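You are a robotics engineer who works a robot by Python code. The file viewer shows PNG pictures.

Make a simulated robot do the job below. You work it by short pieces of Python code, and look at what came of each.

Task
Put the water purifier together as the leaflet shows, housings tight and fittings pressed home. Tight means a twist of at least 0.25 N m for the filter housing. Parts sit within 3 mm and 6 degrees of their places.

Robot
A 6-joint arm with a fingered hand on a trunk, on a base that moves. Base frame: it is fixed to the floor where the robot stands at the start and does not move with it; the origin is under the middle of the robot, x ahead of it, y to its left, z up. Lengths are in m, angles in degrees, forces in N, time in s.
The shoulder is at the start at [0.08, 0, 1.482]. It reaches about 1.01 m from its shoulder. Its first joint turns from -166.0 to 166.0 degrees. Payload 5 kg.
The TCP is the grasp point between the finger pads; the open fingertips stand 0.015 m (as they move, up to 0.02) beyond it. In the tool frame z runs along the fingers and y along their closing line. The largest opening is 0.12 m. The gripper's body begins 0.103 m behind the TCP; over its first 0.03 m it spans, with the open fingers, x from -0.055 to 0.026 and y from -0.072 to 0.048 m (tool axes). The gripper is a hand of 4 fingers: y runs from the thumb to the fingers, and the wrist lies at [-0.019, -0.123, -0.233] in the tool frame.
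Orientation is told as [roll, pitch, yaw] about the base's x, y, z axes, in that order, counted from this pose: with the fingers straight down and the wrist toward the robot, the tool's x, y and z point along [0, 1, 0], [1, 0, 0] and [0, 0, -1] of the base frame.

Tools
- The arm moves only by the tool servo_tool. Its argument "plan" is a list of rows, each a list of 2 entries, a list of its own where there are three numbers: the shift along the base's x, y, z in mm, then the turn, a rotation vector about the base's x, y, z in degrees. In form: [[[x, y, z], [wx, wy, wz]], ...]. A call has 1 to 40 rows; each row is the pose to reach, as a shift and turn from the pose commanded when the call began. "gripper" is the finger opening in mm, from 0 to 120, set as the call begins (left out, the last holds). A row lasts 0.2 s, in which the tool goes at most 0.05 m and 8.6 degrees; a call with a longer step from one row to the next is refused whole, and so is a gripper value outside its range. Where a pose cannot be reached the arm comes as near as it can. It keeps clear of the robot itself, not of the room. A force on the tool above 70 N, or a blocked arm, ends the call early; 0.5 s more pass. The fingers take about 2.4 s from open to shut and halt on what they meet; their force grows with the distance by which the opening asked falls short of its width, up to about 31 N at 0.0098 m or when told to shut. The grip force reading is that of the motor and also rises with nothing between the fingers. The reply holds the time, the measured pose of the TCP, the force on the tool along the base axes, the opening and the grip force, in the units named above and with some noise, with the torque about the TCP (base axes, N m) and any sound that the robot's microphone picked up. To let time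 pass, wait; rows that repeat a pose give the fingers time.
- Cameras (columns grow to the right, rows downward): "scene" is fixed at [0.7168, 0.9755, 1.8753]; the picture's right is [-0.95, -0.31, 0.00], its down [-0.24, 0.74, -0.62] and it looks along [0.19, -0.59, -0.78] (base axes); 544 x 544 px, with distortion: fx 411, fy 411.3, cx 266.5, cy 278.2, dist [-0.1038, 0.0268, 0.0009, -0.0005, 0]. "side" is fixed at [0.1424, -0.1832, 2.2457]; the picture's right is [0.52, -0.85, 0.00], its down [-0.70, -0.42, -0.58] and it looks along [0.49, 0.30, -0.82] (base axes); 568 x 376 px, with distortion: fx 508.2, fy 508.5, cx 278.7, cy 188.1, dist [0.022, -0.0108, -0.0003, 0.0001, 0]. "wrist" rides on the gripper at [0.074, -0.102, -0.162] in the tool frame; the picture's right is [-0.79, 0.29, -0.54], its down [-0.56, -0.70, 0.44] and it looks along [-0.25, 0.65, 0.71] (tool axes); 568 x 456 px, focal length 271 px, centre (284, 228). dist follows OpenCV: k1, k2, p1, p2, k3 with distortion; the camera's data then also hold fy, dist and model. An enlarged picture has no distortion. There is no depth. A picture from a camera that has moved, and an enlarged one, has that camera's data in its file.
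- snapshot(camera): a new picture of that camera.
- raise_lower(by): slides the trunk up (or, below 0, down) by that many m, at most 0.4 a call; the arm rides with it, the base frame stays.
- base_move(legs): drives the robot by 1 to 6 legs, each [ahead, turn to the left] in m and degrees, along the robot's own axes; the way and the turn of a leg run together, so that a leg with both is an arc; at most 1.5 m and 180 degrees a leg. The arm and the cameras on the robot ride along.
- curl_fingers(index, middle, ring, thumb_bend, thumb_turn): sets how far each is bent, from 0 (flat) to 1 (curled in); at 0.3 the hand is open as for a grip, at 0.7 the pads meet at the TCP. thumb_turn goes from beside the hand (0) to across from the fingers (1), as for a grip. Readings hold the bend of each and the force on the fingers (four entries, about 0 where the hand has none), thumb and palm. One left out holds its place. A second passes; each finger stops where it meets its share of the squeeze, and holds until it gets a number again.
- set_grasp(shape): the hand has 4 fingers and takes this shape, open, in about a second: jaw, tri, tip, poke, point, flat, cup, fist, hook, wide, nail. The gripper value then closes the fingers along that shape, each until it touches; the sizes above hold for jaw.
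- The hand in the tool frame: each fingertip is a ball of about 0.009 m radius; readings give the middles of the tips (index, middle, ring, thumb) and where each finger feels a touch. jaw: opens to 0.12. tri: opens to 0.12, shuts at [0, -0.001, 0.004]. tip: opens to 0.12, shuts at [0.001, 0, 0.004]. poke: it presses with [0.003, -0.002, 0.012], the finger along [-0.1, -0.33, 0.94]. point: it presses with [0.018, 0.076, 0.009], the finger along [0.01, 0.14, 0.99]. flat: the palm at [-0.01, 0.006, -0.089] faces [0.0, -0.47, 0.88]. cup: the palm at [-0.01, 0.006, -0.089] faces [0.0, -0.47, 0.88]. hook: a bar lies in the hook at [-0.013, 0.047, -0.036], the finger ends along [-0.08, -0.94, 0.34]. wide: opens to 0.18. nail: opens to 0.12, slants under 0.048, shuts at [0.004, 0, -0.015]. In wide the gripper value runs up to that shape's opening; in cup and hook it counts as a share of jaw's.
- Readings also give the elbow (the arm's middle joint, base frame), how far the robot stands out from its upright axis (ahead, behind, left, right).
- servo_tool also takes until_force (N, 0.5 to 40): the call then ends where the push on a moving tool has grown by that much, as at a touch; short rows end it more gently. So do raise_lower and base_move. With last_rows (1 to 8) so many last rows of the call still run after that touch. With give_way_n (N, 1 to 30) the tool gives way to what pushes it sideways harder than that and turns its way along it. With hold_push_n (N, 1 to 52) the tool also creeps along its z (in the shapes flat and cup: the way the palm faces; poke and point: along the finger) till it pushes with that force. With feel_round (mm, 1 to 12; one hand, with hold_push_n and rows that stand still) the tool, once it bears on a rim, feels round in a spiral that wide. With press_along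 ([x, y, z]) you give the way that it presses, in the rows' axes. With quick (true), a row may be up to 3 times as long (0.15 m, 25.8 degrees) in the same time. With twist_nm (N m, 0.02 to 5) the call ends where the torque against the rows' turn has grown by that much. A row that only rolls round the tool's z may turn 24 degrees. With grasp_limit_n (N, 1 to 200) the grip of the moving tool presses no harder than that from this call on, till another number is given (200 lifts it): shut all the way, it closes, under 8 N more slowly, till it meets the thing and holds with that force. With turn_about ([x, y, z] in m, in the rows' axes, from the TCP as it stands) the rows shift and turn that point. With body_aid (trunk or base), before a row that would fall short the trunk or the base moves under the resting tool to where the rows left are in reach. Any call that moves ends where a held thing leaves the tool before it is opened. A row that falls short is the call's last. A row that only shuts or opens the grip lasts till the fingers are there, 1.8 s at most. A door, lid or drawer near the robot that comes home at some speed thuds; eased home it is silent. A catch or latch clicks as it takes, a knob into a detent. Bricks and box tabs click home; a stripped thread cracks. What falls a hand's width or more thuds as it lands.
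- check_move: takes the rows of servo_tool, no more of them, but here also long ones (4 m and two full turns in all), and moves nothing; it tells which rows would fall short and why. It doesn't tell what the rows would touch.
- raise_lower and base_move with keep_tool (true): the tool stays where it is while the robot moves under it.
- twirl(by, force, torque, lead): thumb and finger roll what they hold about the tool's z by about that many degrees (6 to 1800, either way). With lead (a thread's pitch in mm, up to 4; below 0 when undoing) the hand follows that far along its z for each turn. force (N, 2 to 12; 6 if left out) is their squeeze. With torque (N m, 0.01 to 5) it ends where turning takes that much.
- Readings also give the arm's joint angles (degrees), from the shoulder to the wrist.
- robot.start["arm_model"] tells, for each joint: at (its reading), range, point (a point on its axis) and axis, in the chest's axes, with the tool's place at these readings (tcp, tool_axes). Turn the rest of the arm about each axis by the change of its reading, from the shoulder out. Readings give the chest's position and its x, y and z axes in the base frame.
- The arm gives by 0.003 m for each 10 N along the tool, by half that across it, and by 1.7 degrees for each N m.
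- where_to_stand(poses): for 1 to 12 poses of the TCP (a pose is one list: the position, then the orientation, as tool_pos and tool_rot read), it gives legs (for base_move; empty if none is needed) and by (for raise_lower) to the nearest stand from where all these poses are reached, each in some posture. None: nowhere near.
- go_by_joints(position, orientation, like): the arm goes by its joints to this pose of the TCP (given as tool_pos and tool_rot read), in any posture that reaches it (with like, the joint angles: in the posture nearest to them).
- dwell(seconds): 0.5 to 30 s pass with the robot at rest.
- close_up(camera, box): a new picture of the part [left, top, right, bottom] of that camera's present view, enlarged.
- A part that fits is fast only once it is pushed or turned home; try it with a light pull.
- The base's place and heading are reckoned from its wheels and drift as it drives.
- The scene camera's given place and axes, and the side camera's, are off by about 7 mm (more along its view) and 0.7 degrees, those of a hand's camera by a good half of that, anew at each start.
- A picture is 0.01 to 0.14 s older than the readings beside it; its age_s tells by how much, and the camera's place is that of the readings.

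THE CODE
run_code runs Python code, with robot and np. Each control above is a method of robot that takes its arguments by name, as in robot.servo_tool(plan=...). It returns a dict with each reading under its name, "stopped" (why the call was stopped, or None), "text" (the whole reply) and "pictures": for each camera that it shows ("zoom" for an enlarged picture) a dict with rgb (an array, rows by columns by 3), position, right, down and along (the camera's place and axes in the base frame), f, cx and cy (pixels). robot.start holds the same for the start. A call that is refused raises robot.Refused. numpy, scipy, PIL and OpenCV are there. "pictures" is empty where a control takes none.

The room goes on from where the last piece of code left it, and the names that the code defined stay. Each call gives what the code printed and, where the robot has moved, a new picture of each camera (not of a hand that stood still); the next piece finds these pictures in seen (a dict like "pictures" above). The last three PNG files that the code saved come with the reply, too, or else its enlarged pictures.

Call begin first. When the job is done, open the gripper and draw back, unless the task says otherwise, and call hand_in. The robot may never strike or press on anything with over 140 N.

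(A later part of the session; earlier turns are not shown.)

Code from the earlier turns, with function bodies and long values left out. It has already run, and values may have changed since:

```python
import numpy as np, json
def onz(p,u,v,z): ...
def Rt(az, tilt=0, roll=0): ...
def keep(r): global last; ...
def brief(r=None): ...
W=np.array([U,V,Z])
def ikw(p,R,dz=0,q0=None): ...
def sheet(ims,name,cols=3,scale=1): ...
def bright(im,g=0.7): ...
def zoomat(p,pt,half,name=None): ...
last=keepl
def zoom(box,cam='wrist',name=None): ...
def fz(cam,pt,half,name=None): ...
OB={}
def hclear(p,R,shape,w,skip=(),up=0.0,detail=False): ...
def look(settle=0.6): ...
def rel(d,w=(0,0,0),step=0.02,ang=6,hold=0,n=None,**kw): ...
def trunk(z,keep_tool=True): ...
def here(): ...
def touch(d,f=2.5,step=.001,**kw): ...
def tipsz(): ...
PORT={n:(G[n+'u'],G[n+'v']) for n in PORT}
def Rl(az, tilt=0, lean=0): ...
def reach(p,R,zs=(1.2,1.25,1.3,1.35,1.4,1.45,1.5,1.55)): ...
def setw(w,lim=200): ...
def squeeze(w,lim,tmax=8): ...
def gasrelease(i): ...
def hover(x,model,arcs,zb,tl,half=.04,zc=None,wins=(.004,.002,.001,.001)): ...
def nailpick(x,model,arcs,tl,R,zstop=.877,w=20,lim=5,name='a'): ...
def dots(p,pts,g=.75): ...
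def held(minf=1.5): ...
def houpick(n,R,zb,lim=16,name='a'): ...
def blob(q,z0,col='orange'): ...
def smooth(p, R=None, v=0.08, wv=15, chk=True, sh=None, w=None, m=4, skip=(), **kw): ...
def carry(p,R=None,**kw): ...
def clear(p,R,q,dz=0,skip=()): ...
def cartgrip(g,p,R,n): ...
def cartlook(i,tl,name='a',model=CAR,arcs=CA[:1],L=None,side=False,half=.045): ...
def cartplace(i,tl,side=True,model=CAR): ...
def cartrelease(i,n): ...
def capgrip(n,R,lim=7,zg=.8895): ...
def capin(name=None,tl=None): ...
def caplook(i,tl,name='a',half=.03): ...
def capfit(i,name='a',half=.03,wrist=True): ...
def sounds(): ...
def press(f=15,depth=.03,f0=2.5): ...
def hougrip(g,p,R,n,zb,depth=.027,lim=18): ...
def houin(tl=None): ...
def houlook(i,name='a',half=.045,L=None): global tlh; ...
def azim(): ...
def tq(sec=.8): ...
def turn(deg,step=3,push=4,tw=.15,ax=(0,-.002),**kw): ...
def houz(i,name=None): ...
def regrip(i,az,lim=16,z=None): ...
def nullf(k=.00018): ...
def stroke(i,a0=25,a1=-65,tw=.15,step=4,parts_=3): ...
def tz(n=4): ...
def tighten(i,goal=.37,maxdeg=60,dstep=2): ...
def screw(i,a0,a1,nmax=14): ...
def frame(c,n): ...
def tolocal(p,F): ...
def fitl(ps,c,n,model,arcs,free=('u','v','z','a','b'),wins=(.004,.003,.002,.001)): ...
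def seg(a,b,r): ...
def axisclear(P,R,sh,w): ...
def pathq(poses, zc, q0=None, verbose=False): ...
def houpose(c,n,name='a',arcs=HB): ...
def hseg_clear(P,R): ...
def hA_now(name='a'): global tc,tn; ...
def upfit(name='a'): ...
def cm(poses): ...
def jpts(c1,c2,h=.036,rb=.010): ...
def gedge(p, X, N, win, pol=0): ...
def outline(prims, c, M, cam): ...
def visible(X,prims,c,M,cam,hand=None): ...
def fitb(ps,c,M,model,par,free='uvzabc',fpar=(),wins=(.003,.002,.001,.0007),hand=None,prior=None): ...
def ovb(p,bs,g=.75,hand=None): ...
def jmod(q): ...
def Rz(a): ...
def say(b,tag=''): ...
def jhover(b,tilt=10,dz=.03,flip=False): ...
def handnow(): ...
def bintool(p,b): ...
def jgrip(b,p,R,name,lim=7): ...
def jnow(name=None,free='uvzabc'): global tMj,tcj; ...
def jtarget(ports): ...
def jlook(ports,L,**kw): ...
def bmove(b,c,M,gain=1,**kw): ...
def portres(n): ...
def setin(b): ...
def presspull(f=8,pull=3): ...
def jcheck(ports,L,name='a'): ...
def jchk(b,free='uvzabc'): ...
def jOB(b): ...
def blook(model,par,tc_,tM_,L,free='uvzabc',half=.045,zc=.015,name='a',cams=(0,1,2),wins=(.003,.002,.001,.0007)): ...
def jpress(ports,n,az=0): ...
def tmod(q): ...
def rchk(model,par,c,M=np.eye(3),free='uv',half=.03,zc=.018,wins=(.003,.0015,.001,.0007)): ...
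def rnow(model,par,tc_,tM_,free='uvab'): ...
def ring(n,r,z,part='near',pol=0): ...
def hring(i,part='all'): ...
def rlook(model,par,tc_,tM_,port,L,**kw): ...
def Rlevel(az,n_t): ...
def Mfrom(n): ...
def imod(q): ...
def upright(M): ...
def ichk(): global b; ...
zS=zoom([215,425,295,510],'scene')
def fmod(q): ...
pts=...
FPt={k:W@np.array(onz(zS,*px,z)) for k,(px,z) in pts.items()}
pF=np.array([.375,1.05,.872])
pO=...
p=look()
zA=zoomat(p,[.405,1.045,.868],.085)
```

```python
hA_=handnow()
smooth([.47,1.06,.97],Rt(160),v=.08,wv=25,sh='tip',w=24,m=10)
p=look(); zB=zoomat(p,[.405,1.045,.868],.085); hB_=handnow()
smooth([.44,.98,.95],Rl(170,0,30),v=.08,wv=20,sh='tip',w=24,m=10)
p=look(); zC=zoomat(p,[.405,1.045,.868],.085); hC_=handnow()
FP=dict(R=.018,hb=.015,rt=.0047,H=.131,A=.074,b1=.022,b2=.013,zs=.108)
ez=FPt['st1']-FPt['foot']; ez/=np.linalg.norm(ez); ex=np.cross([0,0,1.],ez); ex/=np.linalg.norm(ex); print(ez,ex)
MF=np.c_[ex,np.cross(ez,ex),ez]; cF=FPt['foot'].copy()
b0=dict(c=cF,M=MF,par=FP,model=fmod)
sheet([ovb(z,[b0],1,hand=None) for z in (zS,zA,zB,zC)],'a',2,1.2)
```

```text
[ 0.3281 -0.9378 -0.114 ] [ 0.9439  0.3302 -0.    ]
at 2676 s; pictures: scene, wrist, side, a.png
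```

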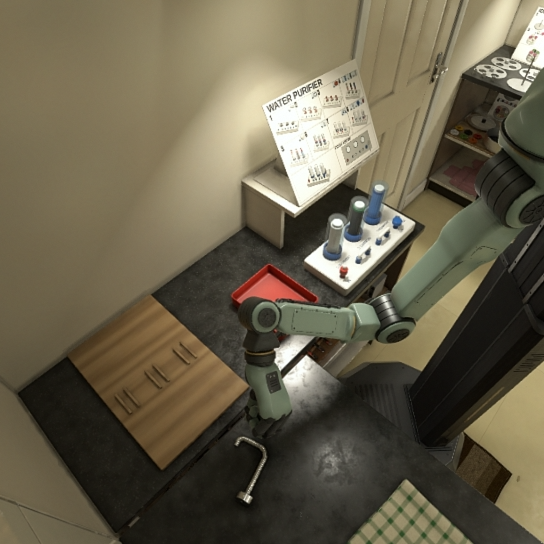

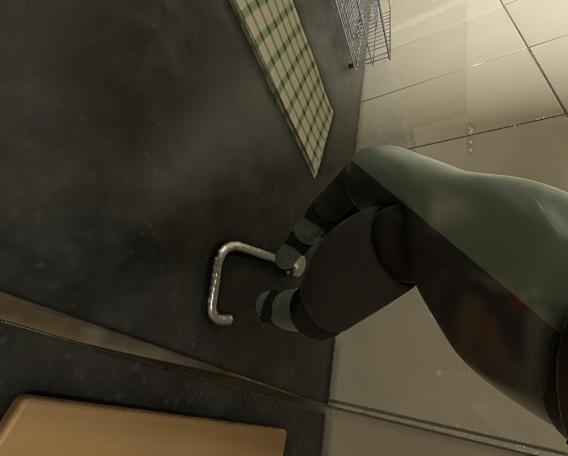

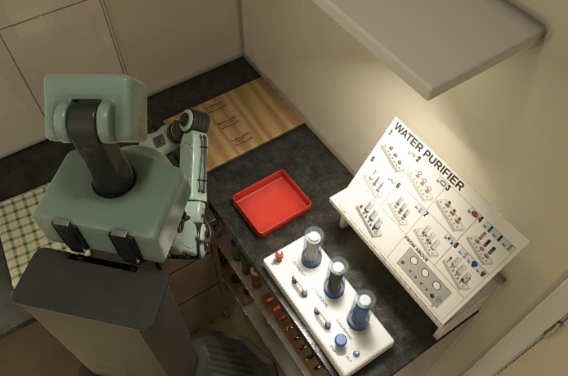

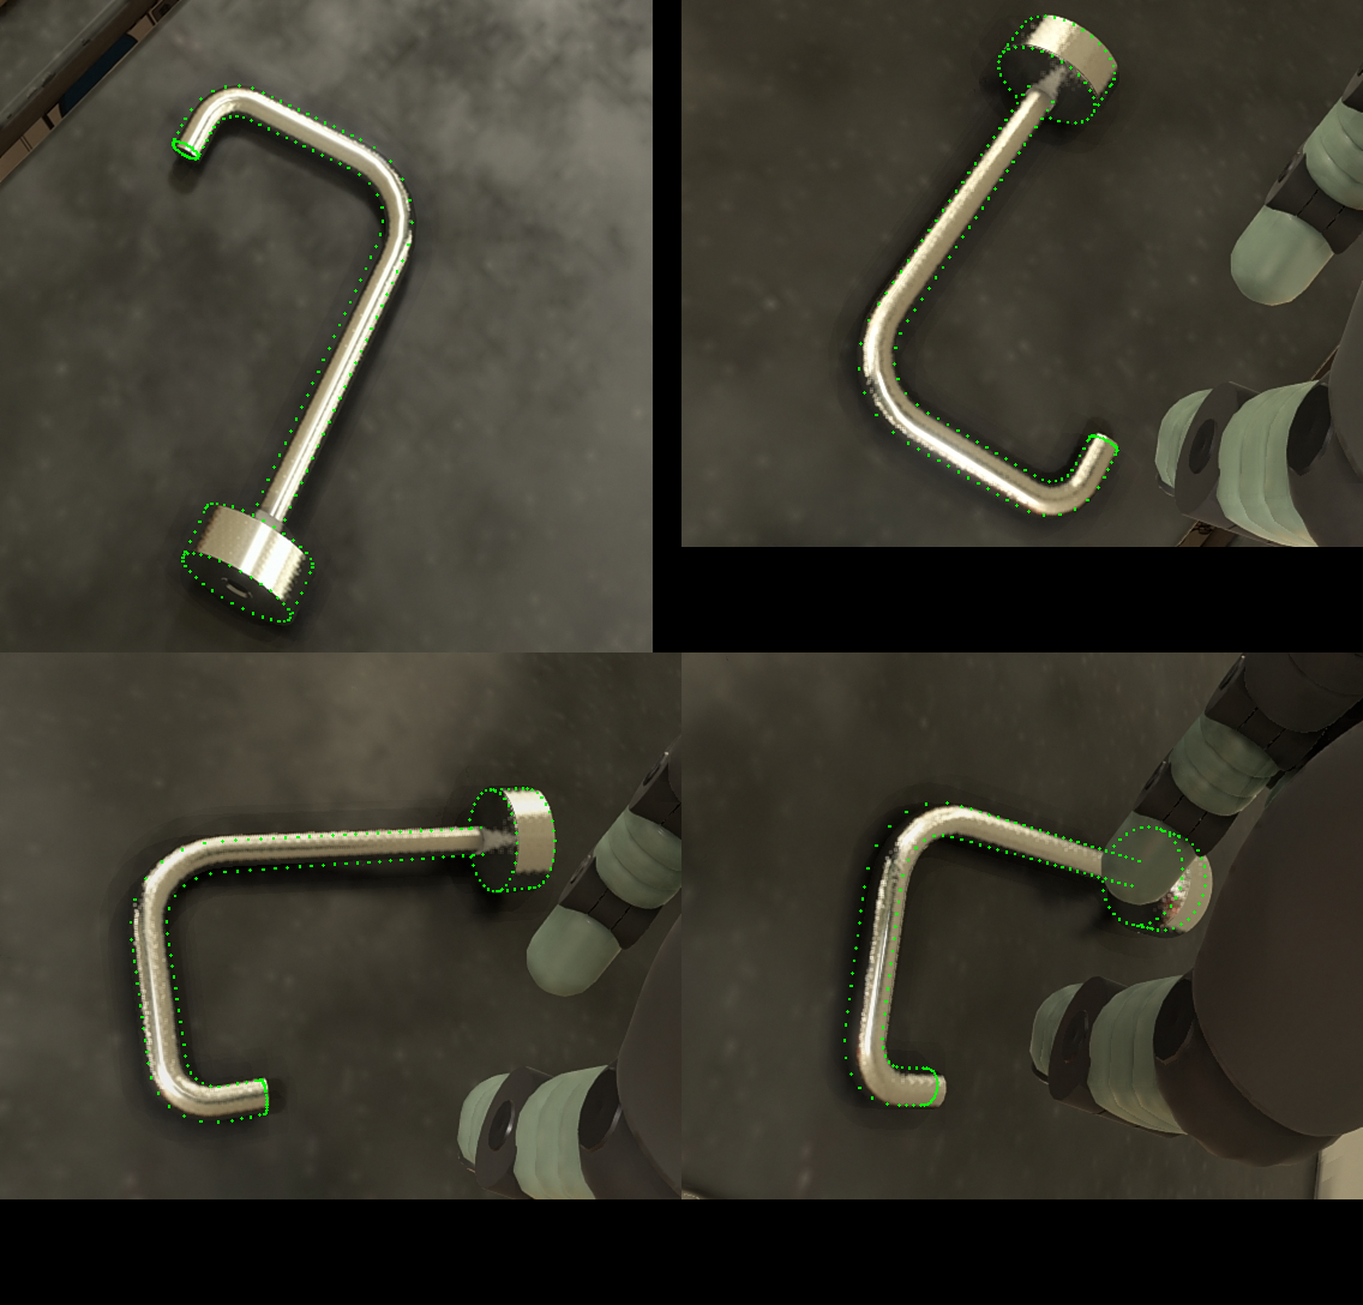

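```python
FP['rt']=.0042
b=fitb([zA,zB,zS],cF,MF,fmod,FP,'uvzabc',wins=(.003,.002))
b=fitb([zA,zB,zS],b['c'],b['M'],fmod,FP,'uvzabc',fpar=tuple(FP),wins=(.002,.0015,.001,.0007)); say(b); print({k:round(v,4) for k,v in b['par'].items()}); print(b['M'].round(3))
for z in (zA,zB,zC,zS):
    b1=fitb([z],b['c'],b['M'],fmod,b['par'],'uvc',wins=(.003,.002,.001),hand=hC_ if z is zC else None); say(b1)
sheet([ovb(z,[b],1,hand=None) for z in (zS,zA,zB,zC)],'a',2,1.2)
for s in (0,.04,.05,.06,.07,b['par']['H']): print(s,(b['c']+b['M']@[0,0,s]).round(4))
print((b['c']+b['M']@[.06,0,b['par']['H']]).round(4))
```

```text
c [0.3557 1.1072 0.8764] yaw 18.0 up tilt [ 18.  -53.9] err 0.2 434
{'R': np.float64(0.0187), 'hb': np.float64(0.0143), 'rt': np.float64(0.0036), 'H': np.float64(0.1305), 'A': np.float64(0.0749), 'b1': np.float64(0.0266), 'b2': np.float64(0.011), 'zs': np.float64(0.1067)}
[[ 0.949 -0.018  0.314]
 [ 0.309 -0.14  -0.941]
 [ 0.061  0.99  -0.128]]
 c [0.3561 1.1078 0.8764] yaw 17.8 up tilt [ 17.8 -54. ] err 0.22 168
 c [0.3555 1.1067 0.8764] yaw 18.2 up tilt [ 18.2 -53.8] err 0.24 144
 c [0.3563 1.1098 0.8764] yaw 18.0 up tilt [ 17.9 -53.9] err 0.38 114
 c [0.3558 1.1073 0.8764] yaw 17.8 up tilt [ 17.8 -54. ] err 0.14 170
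0 [0.3557 1.1072 0.8764]
0.04 [0.3683 1.0696 0.8713]
0.05 [0.3714 1.0602 0.87  ]
0.06 [0.3746 1.0508 0.8687]
0.07 [0.3777 1.0414 0.8675]
0.1304604707674154 [0.3967 0.9845 0.8597]
[0.4537 1.003  0.8634]
at 2676 s; pictures: a.png
```

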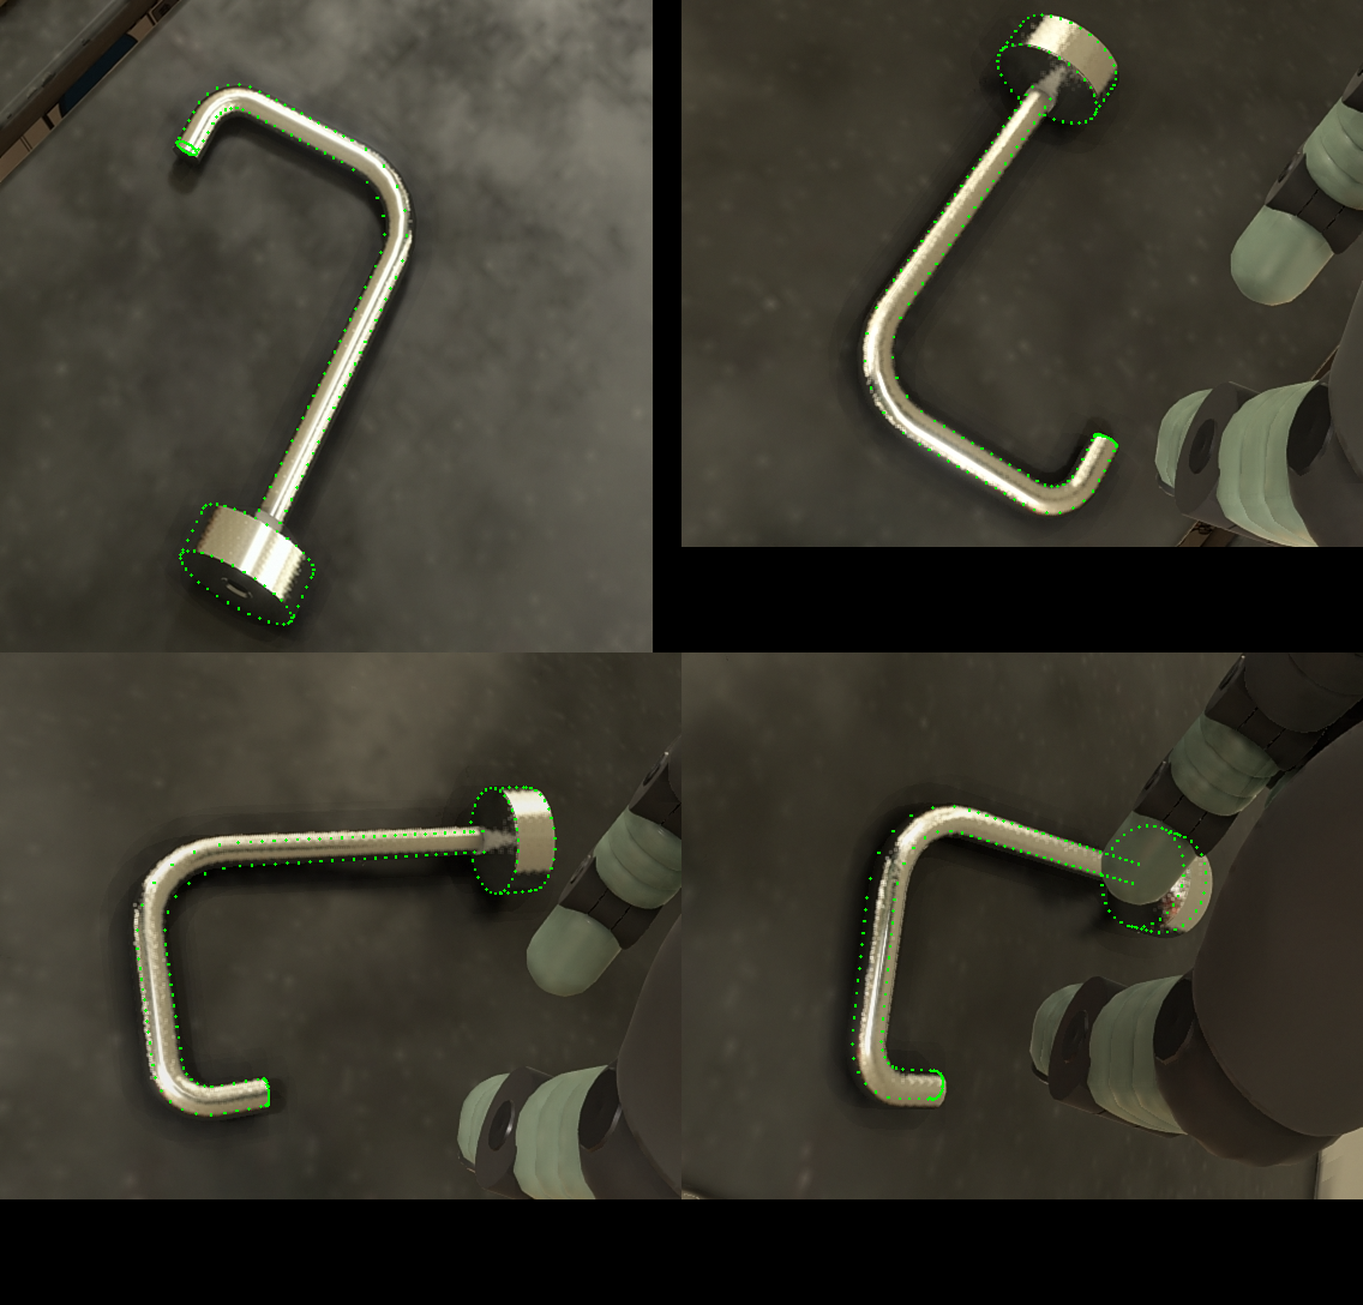

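```python
def fmod(q):
    # origin: middle of the base's underside; z up the stem; x toward the spout
    H2=q['H']+q['dh']
    pr=[((0,0,0),(0,0,q['hb']),q['R'],(1,1,5)),((0,0,q['hb']+.002),(0,0,q['H']-q['b1']),q['rt'],(0,0,24))]
    a=np.linspace(0,np.pi/2,7); P_=[(q['b1']*(1-np.cos(t)),0,q['H']-q['b1']+q['b1']*np.sin(t)) for t in a]
    pr+=[(P_[i],P_[i+1],q['rt'],(0,0,1)) for i in range(6)]
    pr.append(((q['b1'],0,q['H']),(q['A']-q['b2'],0,H2),q['rt'],(0,0,12)))
    P_=[(q['A']-q['b2']+q['b2']*np.sin(t),0,H2-q['b2']+q['b2']*np.cos(t)) for t in a]
    pr+=[(P_[i],P_[i+1],q['rt'],(0,0,1)) for i in range(6)]
    pr.append(((q['A'],0,H2-q['b2']),(q['A'],0,q['zs']),q['rt'],(0,1,4))); return pr
FP=dict(b['par'],dh=0,rt=.004)
b=fitb([zA,zB,zS],b['c'],b['M'],fmod,FP,'uvzabc',fpar=tuple(k for k in FP if k!='rt'),wins=(.0015,.001,.0007)); say(b); FP=b['par']; print({k:round(v,4) for k,v in FP.items()}); print(b['M'].round(3))
cF,MF=b['c'],b['M']
def fob(c,M):
    f=lambda *x:c+M@np.array(x)
    return [('s',f(0,0,.007),f(0,0,.0071),.02),('s',f(0,0,0),f(0,0,.11),.004),('s',f(0,0,.11),f(.02,0,.131),.006),('s',f(.02,0,.131),f(.073,0,.131),.004),('s',f(.075,0,.128),f(.075,0,.107),.004)]
OB['fau']=fob(cF,MF)
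azF=np.degrees(np.arctan2(MF[1,2],MF[0,2]))-90+360; R1=Rl(azF,0,53); TM=np.array([.0013,-.002,.0044])
Pg=cF+MF@[0,0,.054]+[0,0,-.002+.002]-(W@R1)@TM; print(azF,Pg)
print(hclear(Pg,R1,'tip',22,detail=True),hclear(Pg,R1,'tip',22,skip=('top2',),up=.03,detail=True))
print(cm([(Pg+[0,0,.06],Rl(185,0,45)),(Pg+[0,0,.03],R1),(Pg,R1)]))
setw(22)
smooth(Pg+[0,0,.06],Rl(185,0,45),v=.06,sh='tip',w=22,m=10)
smooth(Pg+[0,0,.025],R1,v=.04,sh='tip',w=22,m=5); brief(); print(last['joint angles'])
ims=[]
def fchk(c,M,free='uvc',half=.06,zc=.07):
    p=look(); hd=handnow(); z=zoom([130,170,400,387]); b=fitb([z],c,M,fmod,FP,free,hand=hd); say(b); ims.append(ovb(z,[b],1,hand=hd)); t=bintool(p,b)
    n=t[1][:,2]; s=(TM-t[0])@n; print('  pinch at s',round(s,4),'stem minus tips mid (tool mm)',((t[0]+s*n-TM)*1000).round(1),'axis',n.round(3),'arm',t[1][:,0].round(3)); return b,t,p
b,t,p=fchk(cF,MF); ims.append(fz('scene',cF+MF@[.02,0,.06],.08)['rgb']); sheet(ims,'a',2,1.3)
```

```text
c [0.3558 1.1072 0.8766] yaw 18.2 up tilt [ 18.  -53.9] err 0.23 421
{'R': np.float64(0.0187), 'hb': np.float64(0.0143), 'rt': 0.004, 'H': np.float64(0.1308), 'A': np.float64(0.0747), 'b1': np.float64(0.0258), 'b2': np.float64(0.013), 'zs': np.float64(0.1068), 'dh': np.float64(0.0002)}
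[[ 0.949  0.001  0.315]
 [ 0.313 -0.125 -0.942]
 [ 0.039  0.992 -0.119]]
198.4965525171295 [0.3718 1.0531 0.8738]
[('top2', 0.7), ('fau', 4.1), ('board', 24.2)] [('fau', 4.1), ('board', 24.2), ('top', 33.2)]
every row is in reach
t 2681.3 uvz [0.3729 1.0524 0.8988] rot [-53.1, 0.0, 172.8] F [0.5, 0.0, -0.3] T [0.04, -0.02, 0.04] w 0.0208 g 0.0 ff [0.0, 0.0, 0.1, 0.0, 0.0, 0.0] stop None
[-14.9, 22.0, 0.0, 73.8, 61.6, -94.3, -151.4]
 c [0.356  1.1065 0.8766] yaw 18.7 up tilt [ 18.5 -53.8] err 0.26 115
  pinch at s 0.0505 stem minus tips mid (tool mm) [17.5  1.1 16.8] axis [ 0.692 -0.01  -0.722] arm [-0.035 -0.999 -0.019]
at 2682 s; pictures: scene, wrist, side, a.png
```

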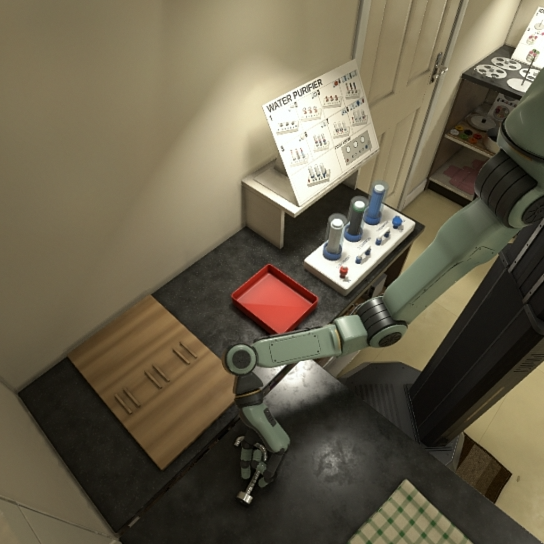

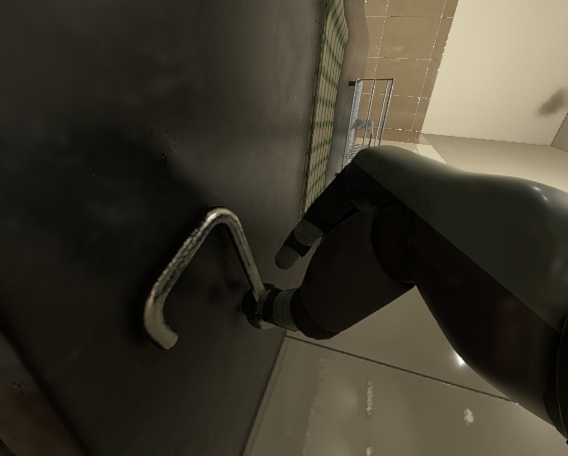

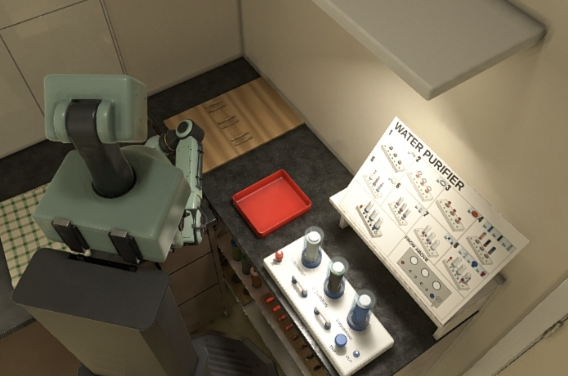

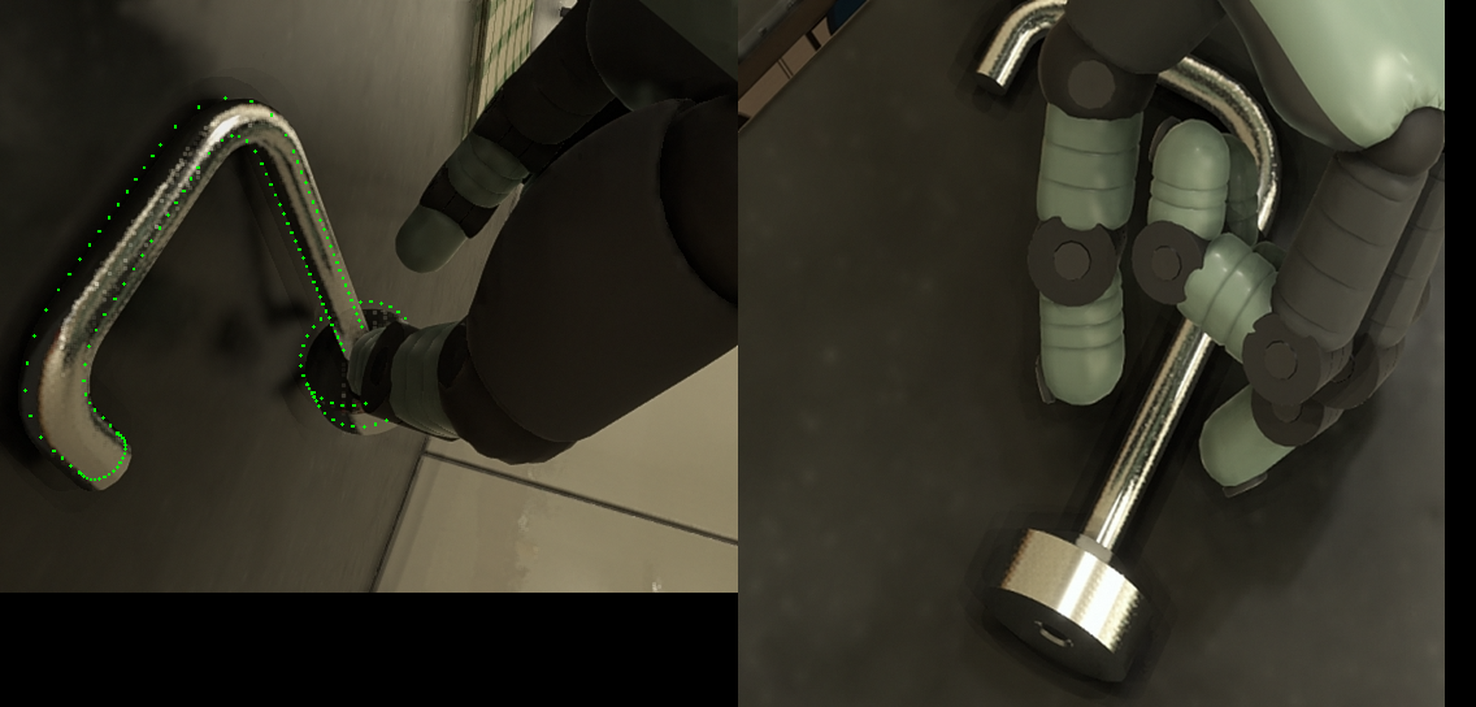

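```python
ims=[]
b,t,p=fchk(cF+[0,0,.002],MF,'uvz')
rel([0,0,-.018],step=.003,until_force=2); brief()
b,t,p=fchk(b['c'],MF,'uvz'); ims.append(fz('scene',cF+MF@[0,0,.055],.04)['rgb']); sheet(ims,'a',3,.85)
```

```text
c [0.358  1.107  0.8801] yaw 18.2 up tilt [ 18.  -53.9] err 0.21 90
  pinch at s 0.0507 stem minus tips mid (tool mm) [14.9 -0.5 14.3] axis [ 0.692 -0.002 -0.722] arm [-0.029 -0.999 -0.026]
t 2684.1 uvz [0.3736 1.0535 0.8801] rot [-53.0, 0.0, 172.7] F [0.2, 0.1, -0.8] T [-0.03, 0.0, 0.0] w 0.0208 g 0.0 ff [0.1, 0.0, 0.1, 0.0, 0.0, 0.1] stop None
 c [0.3561 1.109  0.8783] yaw 18.2 up tilt [ 18.  -53.9] err 0.22 80
  pinch at s 0.0551 stem minus tips mid (tool mm) [4.  0.4 3.9] axis [ 0.692 -0.002 -0.722] arm [-0.03  -0.999 -0.025]
at 2685 s; pictures: scene, wrist, side, a.png
```

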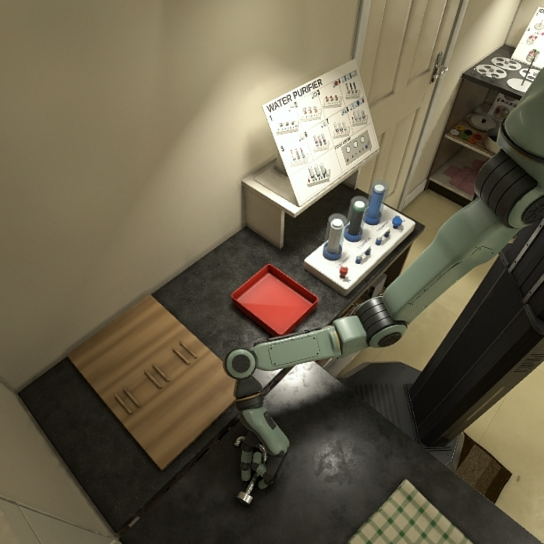

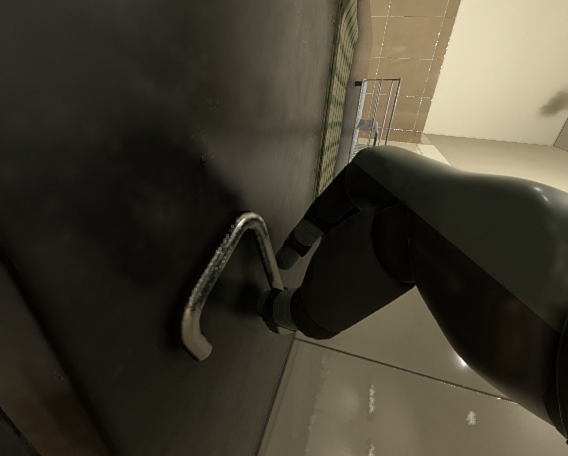

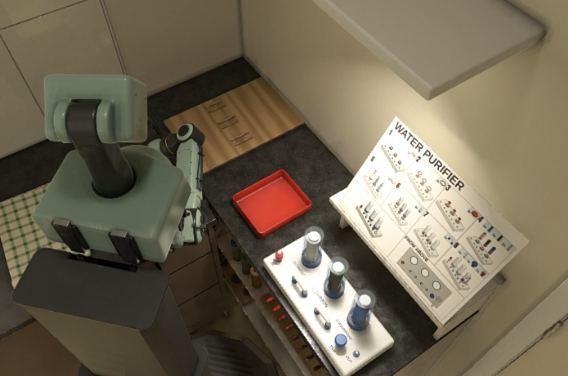

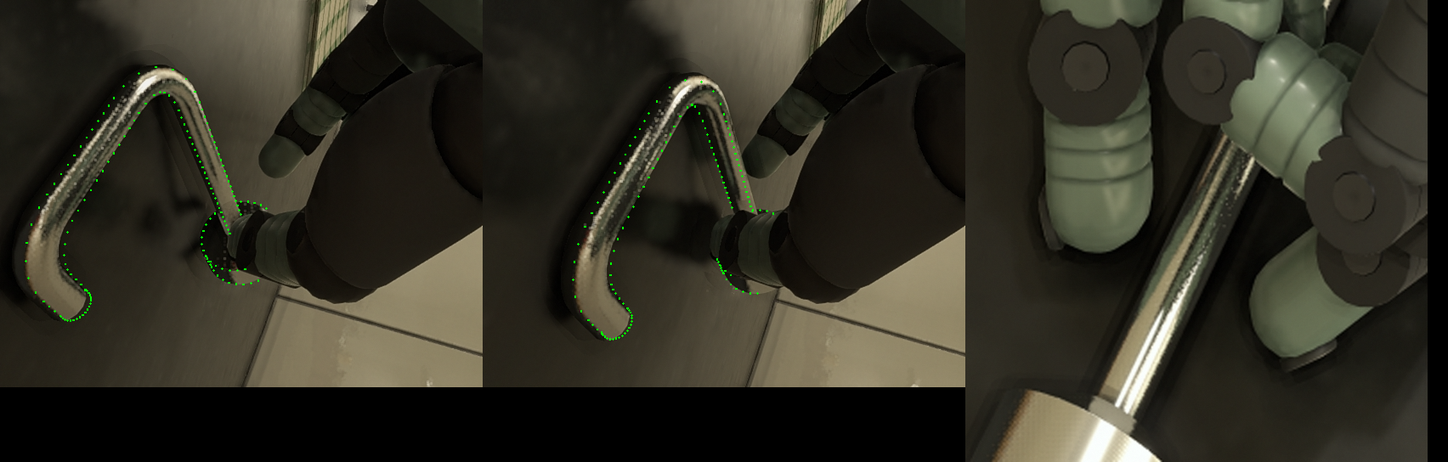

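```python
setw(13,3); brief(); print(tipsz())
touch([0,0,-.011],f=1.5,step=.0006); keep(robot.dwell(seconds=.5)); brief(); print(last['mean force'],last['touch'])
for k in range(4):
    if last['mean force'][2]<.35 and max(last['finger forces'])<.3: break
    rel([0,0,.0004]); keep(robot.dwell(seconds=.5)); print(here().round(4),last['mean force'],last['finger forces'])
ims=[]; b,t,p=fchk(b['c'],MF,'uvz'); ims.append(fz('scene',cF+MF@[0,0,.055],.04)['rgb']); sheet(ims,'a',2,1.3)
```

```text
t 2686.4 uvz [0.3737 1.0536 0.8805] rot [-53.0, 0.0, 172.6] F [-0.1, 0.6, -0.3] T [0.02, 0.01, 0.0] w 0.0123 g 0.0 ff [0.0, 0.0, 0.0, 0.0, 0.2, 0.1] stop None
[[2.4, 15.0, 4.8], [-0.4, -16.1, 4.7]]
t 2690.3 uvz [0.3734 1.053  0.8728] rot [-53.2, -0.1, 172.7] F [0.7, -0.8, 1.2] T [0.04, 0.01, 0.01] w 0.01 g 0.0 ff [1.5, 0.1, 0.1, 0.0, 0.0, 0.0] stop None
[0.35, -0.22, 1.3] [[0.0046, 0.0179, 0.0156], None, None, None]
[0.3729 1.0531 0.8727] [0.1, -0.12, 0.34] [0.1, 0.1, 0.0, 0.0, 0.0, 0.1]
 c [0.3568 1.1086 0.8778] yaw 18.2 up tilt [ 18.  -53.9] err 0.33 87
  pinch at s 0.0553 stem minus tips mid (tool mm) [-0.7  0.7 -0.6] axis [ 0.692 -0.003 -0.722] arm [-0.03  -0.999 -0.025]
at 2692 s; pictures: scene, wrist, side, a.png
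```

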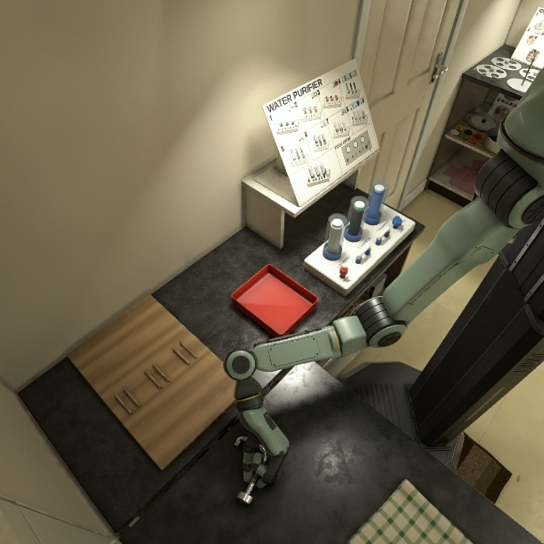

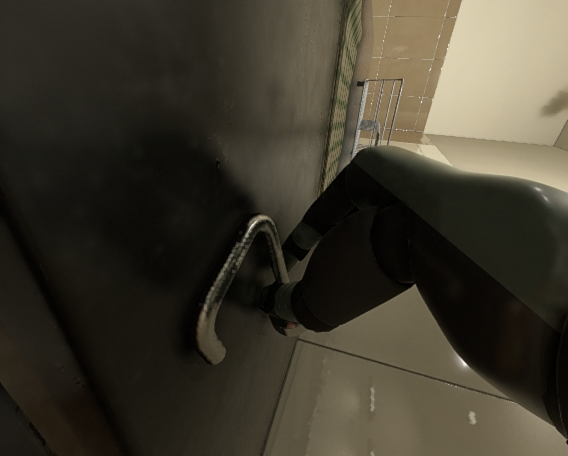

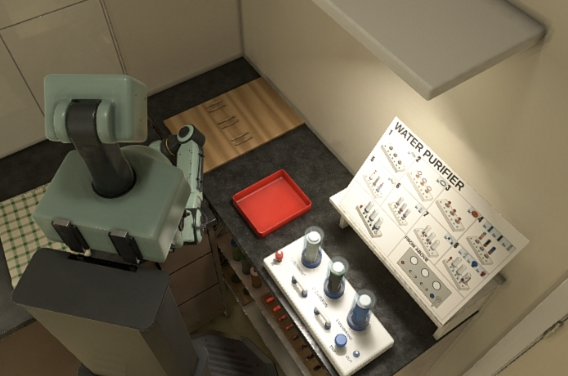

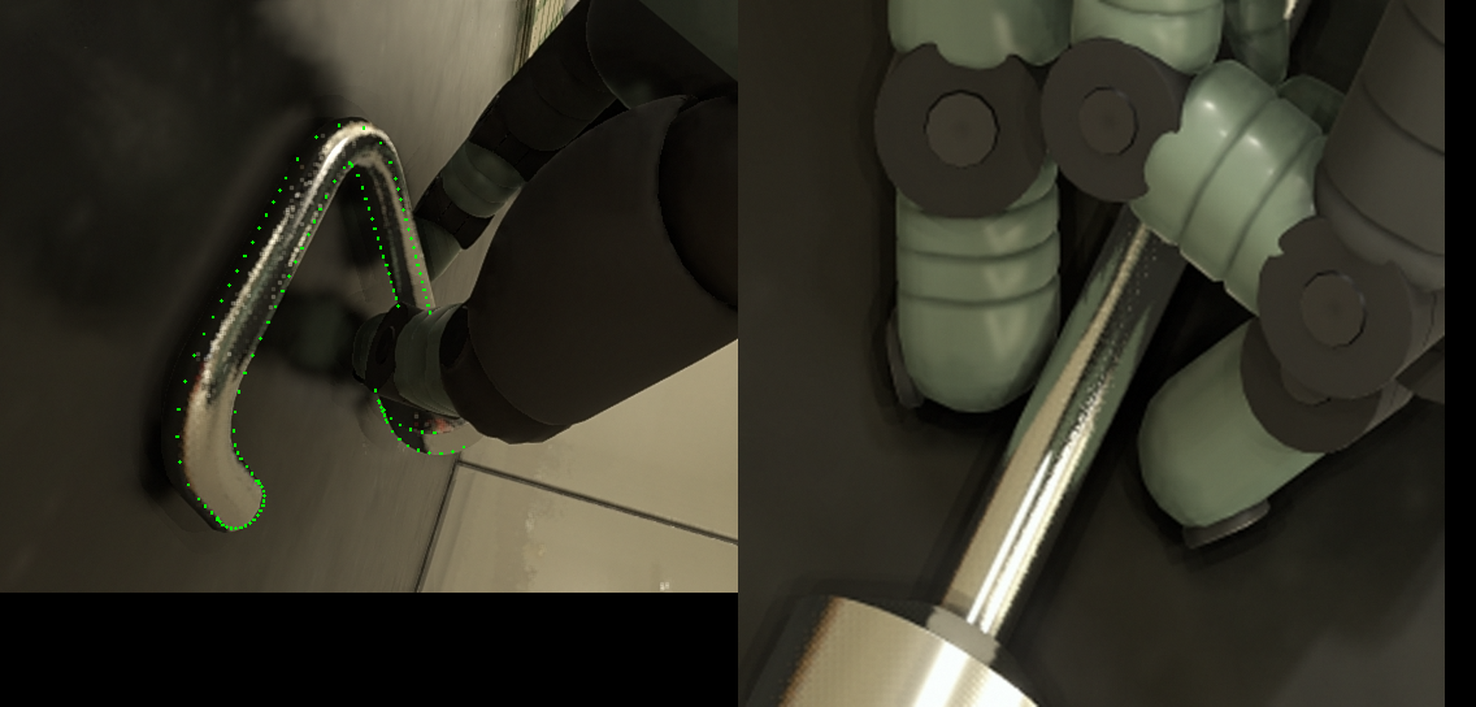

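```python
def contacts(n=6):
    T=[];F=[]
    for k in range(n):
        keep(robot.dwell(seconds=.5)); 
        if last['touch'][0] is not None and last['touch'][3] is not None: T.append([last['touch'][0],last['touch'][3]])
        F.append(last['mean force'])
    T=np.mean(T,0)*1000 if T else None; tp=np.array(last['fingertips'])[[0,3]]*1000
    print('F',np.mean(F,0).round(2),'w',last['width'],'ff',last['finger forces'],'tips',tp.round(1).tolist(),'touch',None if T is None else T.round(1).tolist())
rel([0,0,.0004]); squeeze(0,3); contacts()
ims=[]; b,t,p=fchk(b['c'],MF,'uvz'); ims.append(fz('scene',cF+MF@[0,0,.055],.04)['rgb']); sheet(ims,'a',2,1.3)
```

```text
t 2694.0 uvz [0.3728 1.0528 0.8743] rot [-53.0, 0.0, 172.5] F [-0.5, 0.3, -0.3] T [0.01, 0.02, 0.01] w 0.0058 g 3.5 ff [2.6, 0.0, 0.0, 0.0, 2.5, 0.0] stop None
[[2.4, 12.0, 5.3], [0.5, -12.2, 2.9]]
F [ 0.06 -0.04 -0.05] w 0.0058 ff [2.5, 0.0, 0.0, 0.0, 2.4, 0.0] tips [[2.4, 12.0, 5.3], [0.5, -12.2, 2.9]] touch [[0.2, 5.0, 3.3], [-0.7, -4.9, 2.7]]
 c [0.3542 1.1129 0.8764] yaw 18.2 up tilt [ 18.  -53.9] err 0.2 84
  pinch at s 0.0602 stem minus tips mid (tool mm) [1.8 2.5 1.7] axis [ 0.692 -0.002 -0.722] arm [-0.029 -0.999 -0.025]
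at 2698 s; pictures: scene, wrist, side, a.png
```

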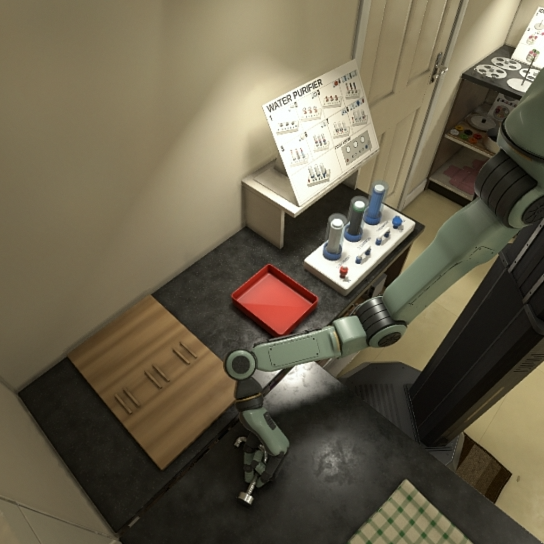

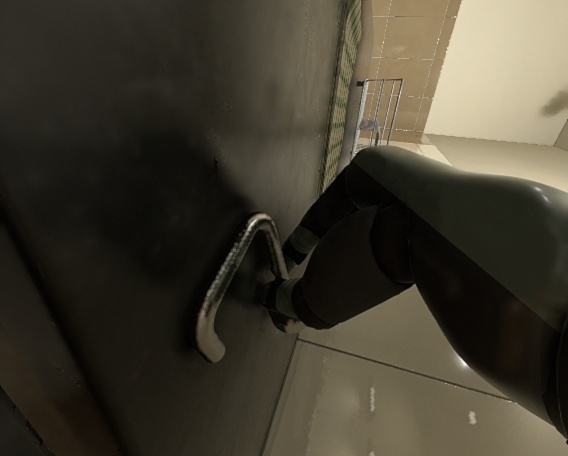

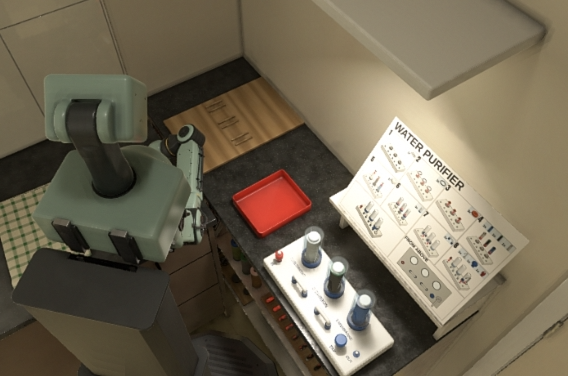

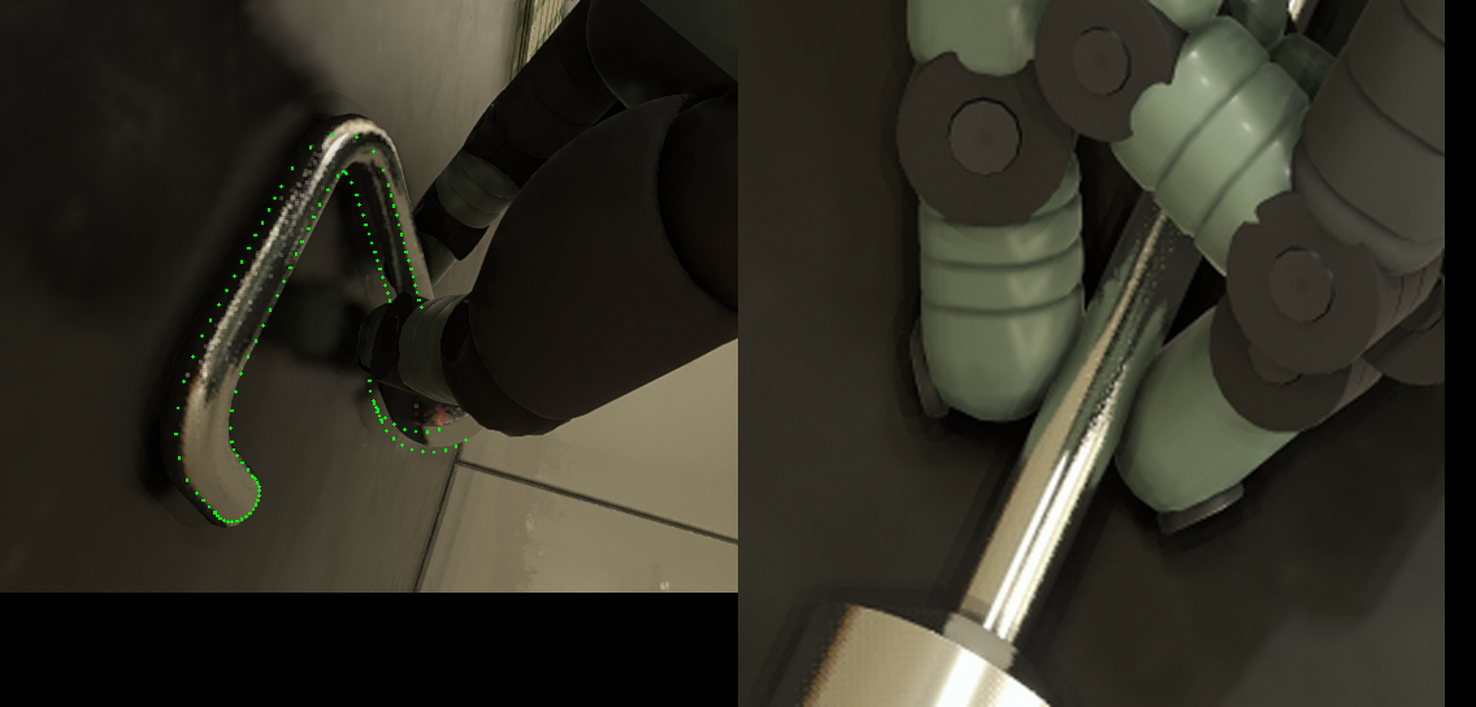

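```python
FP['rt']=.0046
squeeze(0,5); squeeze(0,8); contacts(3)
zs0=fz('scene',cF+MF@[.02,0,.065],.08); p0=look(); zw0=zoom([130,170,400,387])
rel([0,0,.004],step=.001); contacts(4)
zs1=fz('scene',cF+MF@[.02,0,.065],.08); p=look(); zw1=zoom([130,170,400,387])
sheet([bright(zw0['rgb']) if False else zw0['rgb'],zw1['rgb'],zs0['rgb'],zs1['rgb']],'a',2,1.1); print(here())
```

```text
t 2698.8 uvz [0.3729 1.0529 0.8742] rot [-53.0, 0.0, 172.5] F [0.1, 0.3, -0.4] T [0.02, 0.0, 0.0] w 0.007 g 4.8 ff [4.0, 0.1, 0.1, 0.1, 4.2, 0.0] stop None
[[2.1, 11.2, 5.0], [0.5, -12.2, 2.9]]
t 2700.4 uvz [0.3729 1.053  0.8743] rot [-53.1, 0.0, 172.6] F [0.0, 0.1, 0.1] T [0.02, 0.03, -0.03] w 0.0058 g 7.7 ff [6.8, 0.0, 0.0, 0.0, 7.1, 0.1] stop None
[[2.9, 11.4, 4.6], [0.9, -12.0, 3.3]]
F [-0.03  0.01  0.08] w 0.0043 ff [7.0, 0.0, 0.1, 0.0, 6.6, 0.0] tips [[2.9, 11.4, 4.6], [0.9, -12.4, 4.4]] touch [[1.2, 4.9, 3.9], [-0.3, -5.3, 1.9]]
F [ 0.1   0.03 -0.7 ] w 0.0042 ff [6.7, 0.0, 0.0, 0.0, 7.1, 0.0] tips [[2.9, 11.4, 4.6], [0.6, -11.7, 4.3]] touch [[0.8, 5.2, 3.1], [-0.1, -5.0, 2.4]]
[0.3728 1.0524 0.8789]
at 2706 s; pictures: scene, wrist, side, a.png
```

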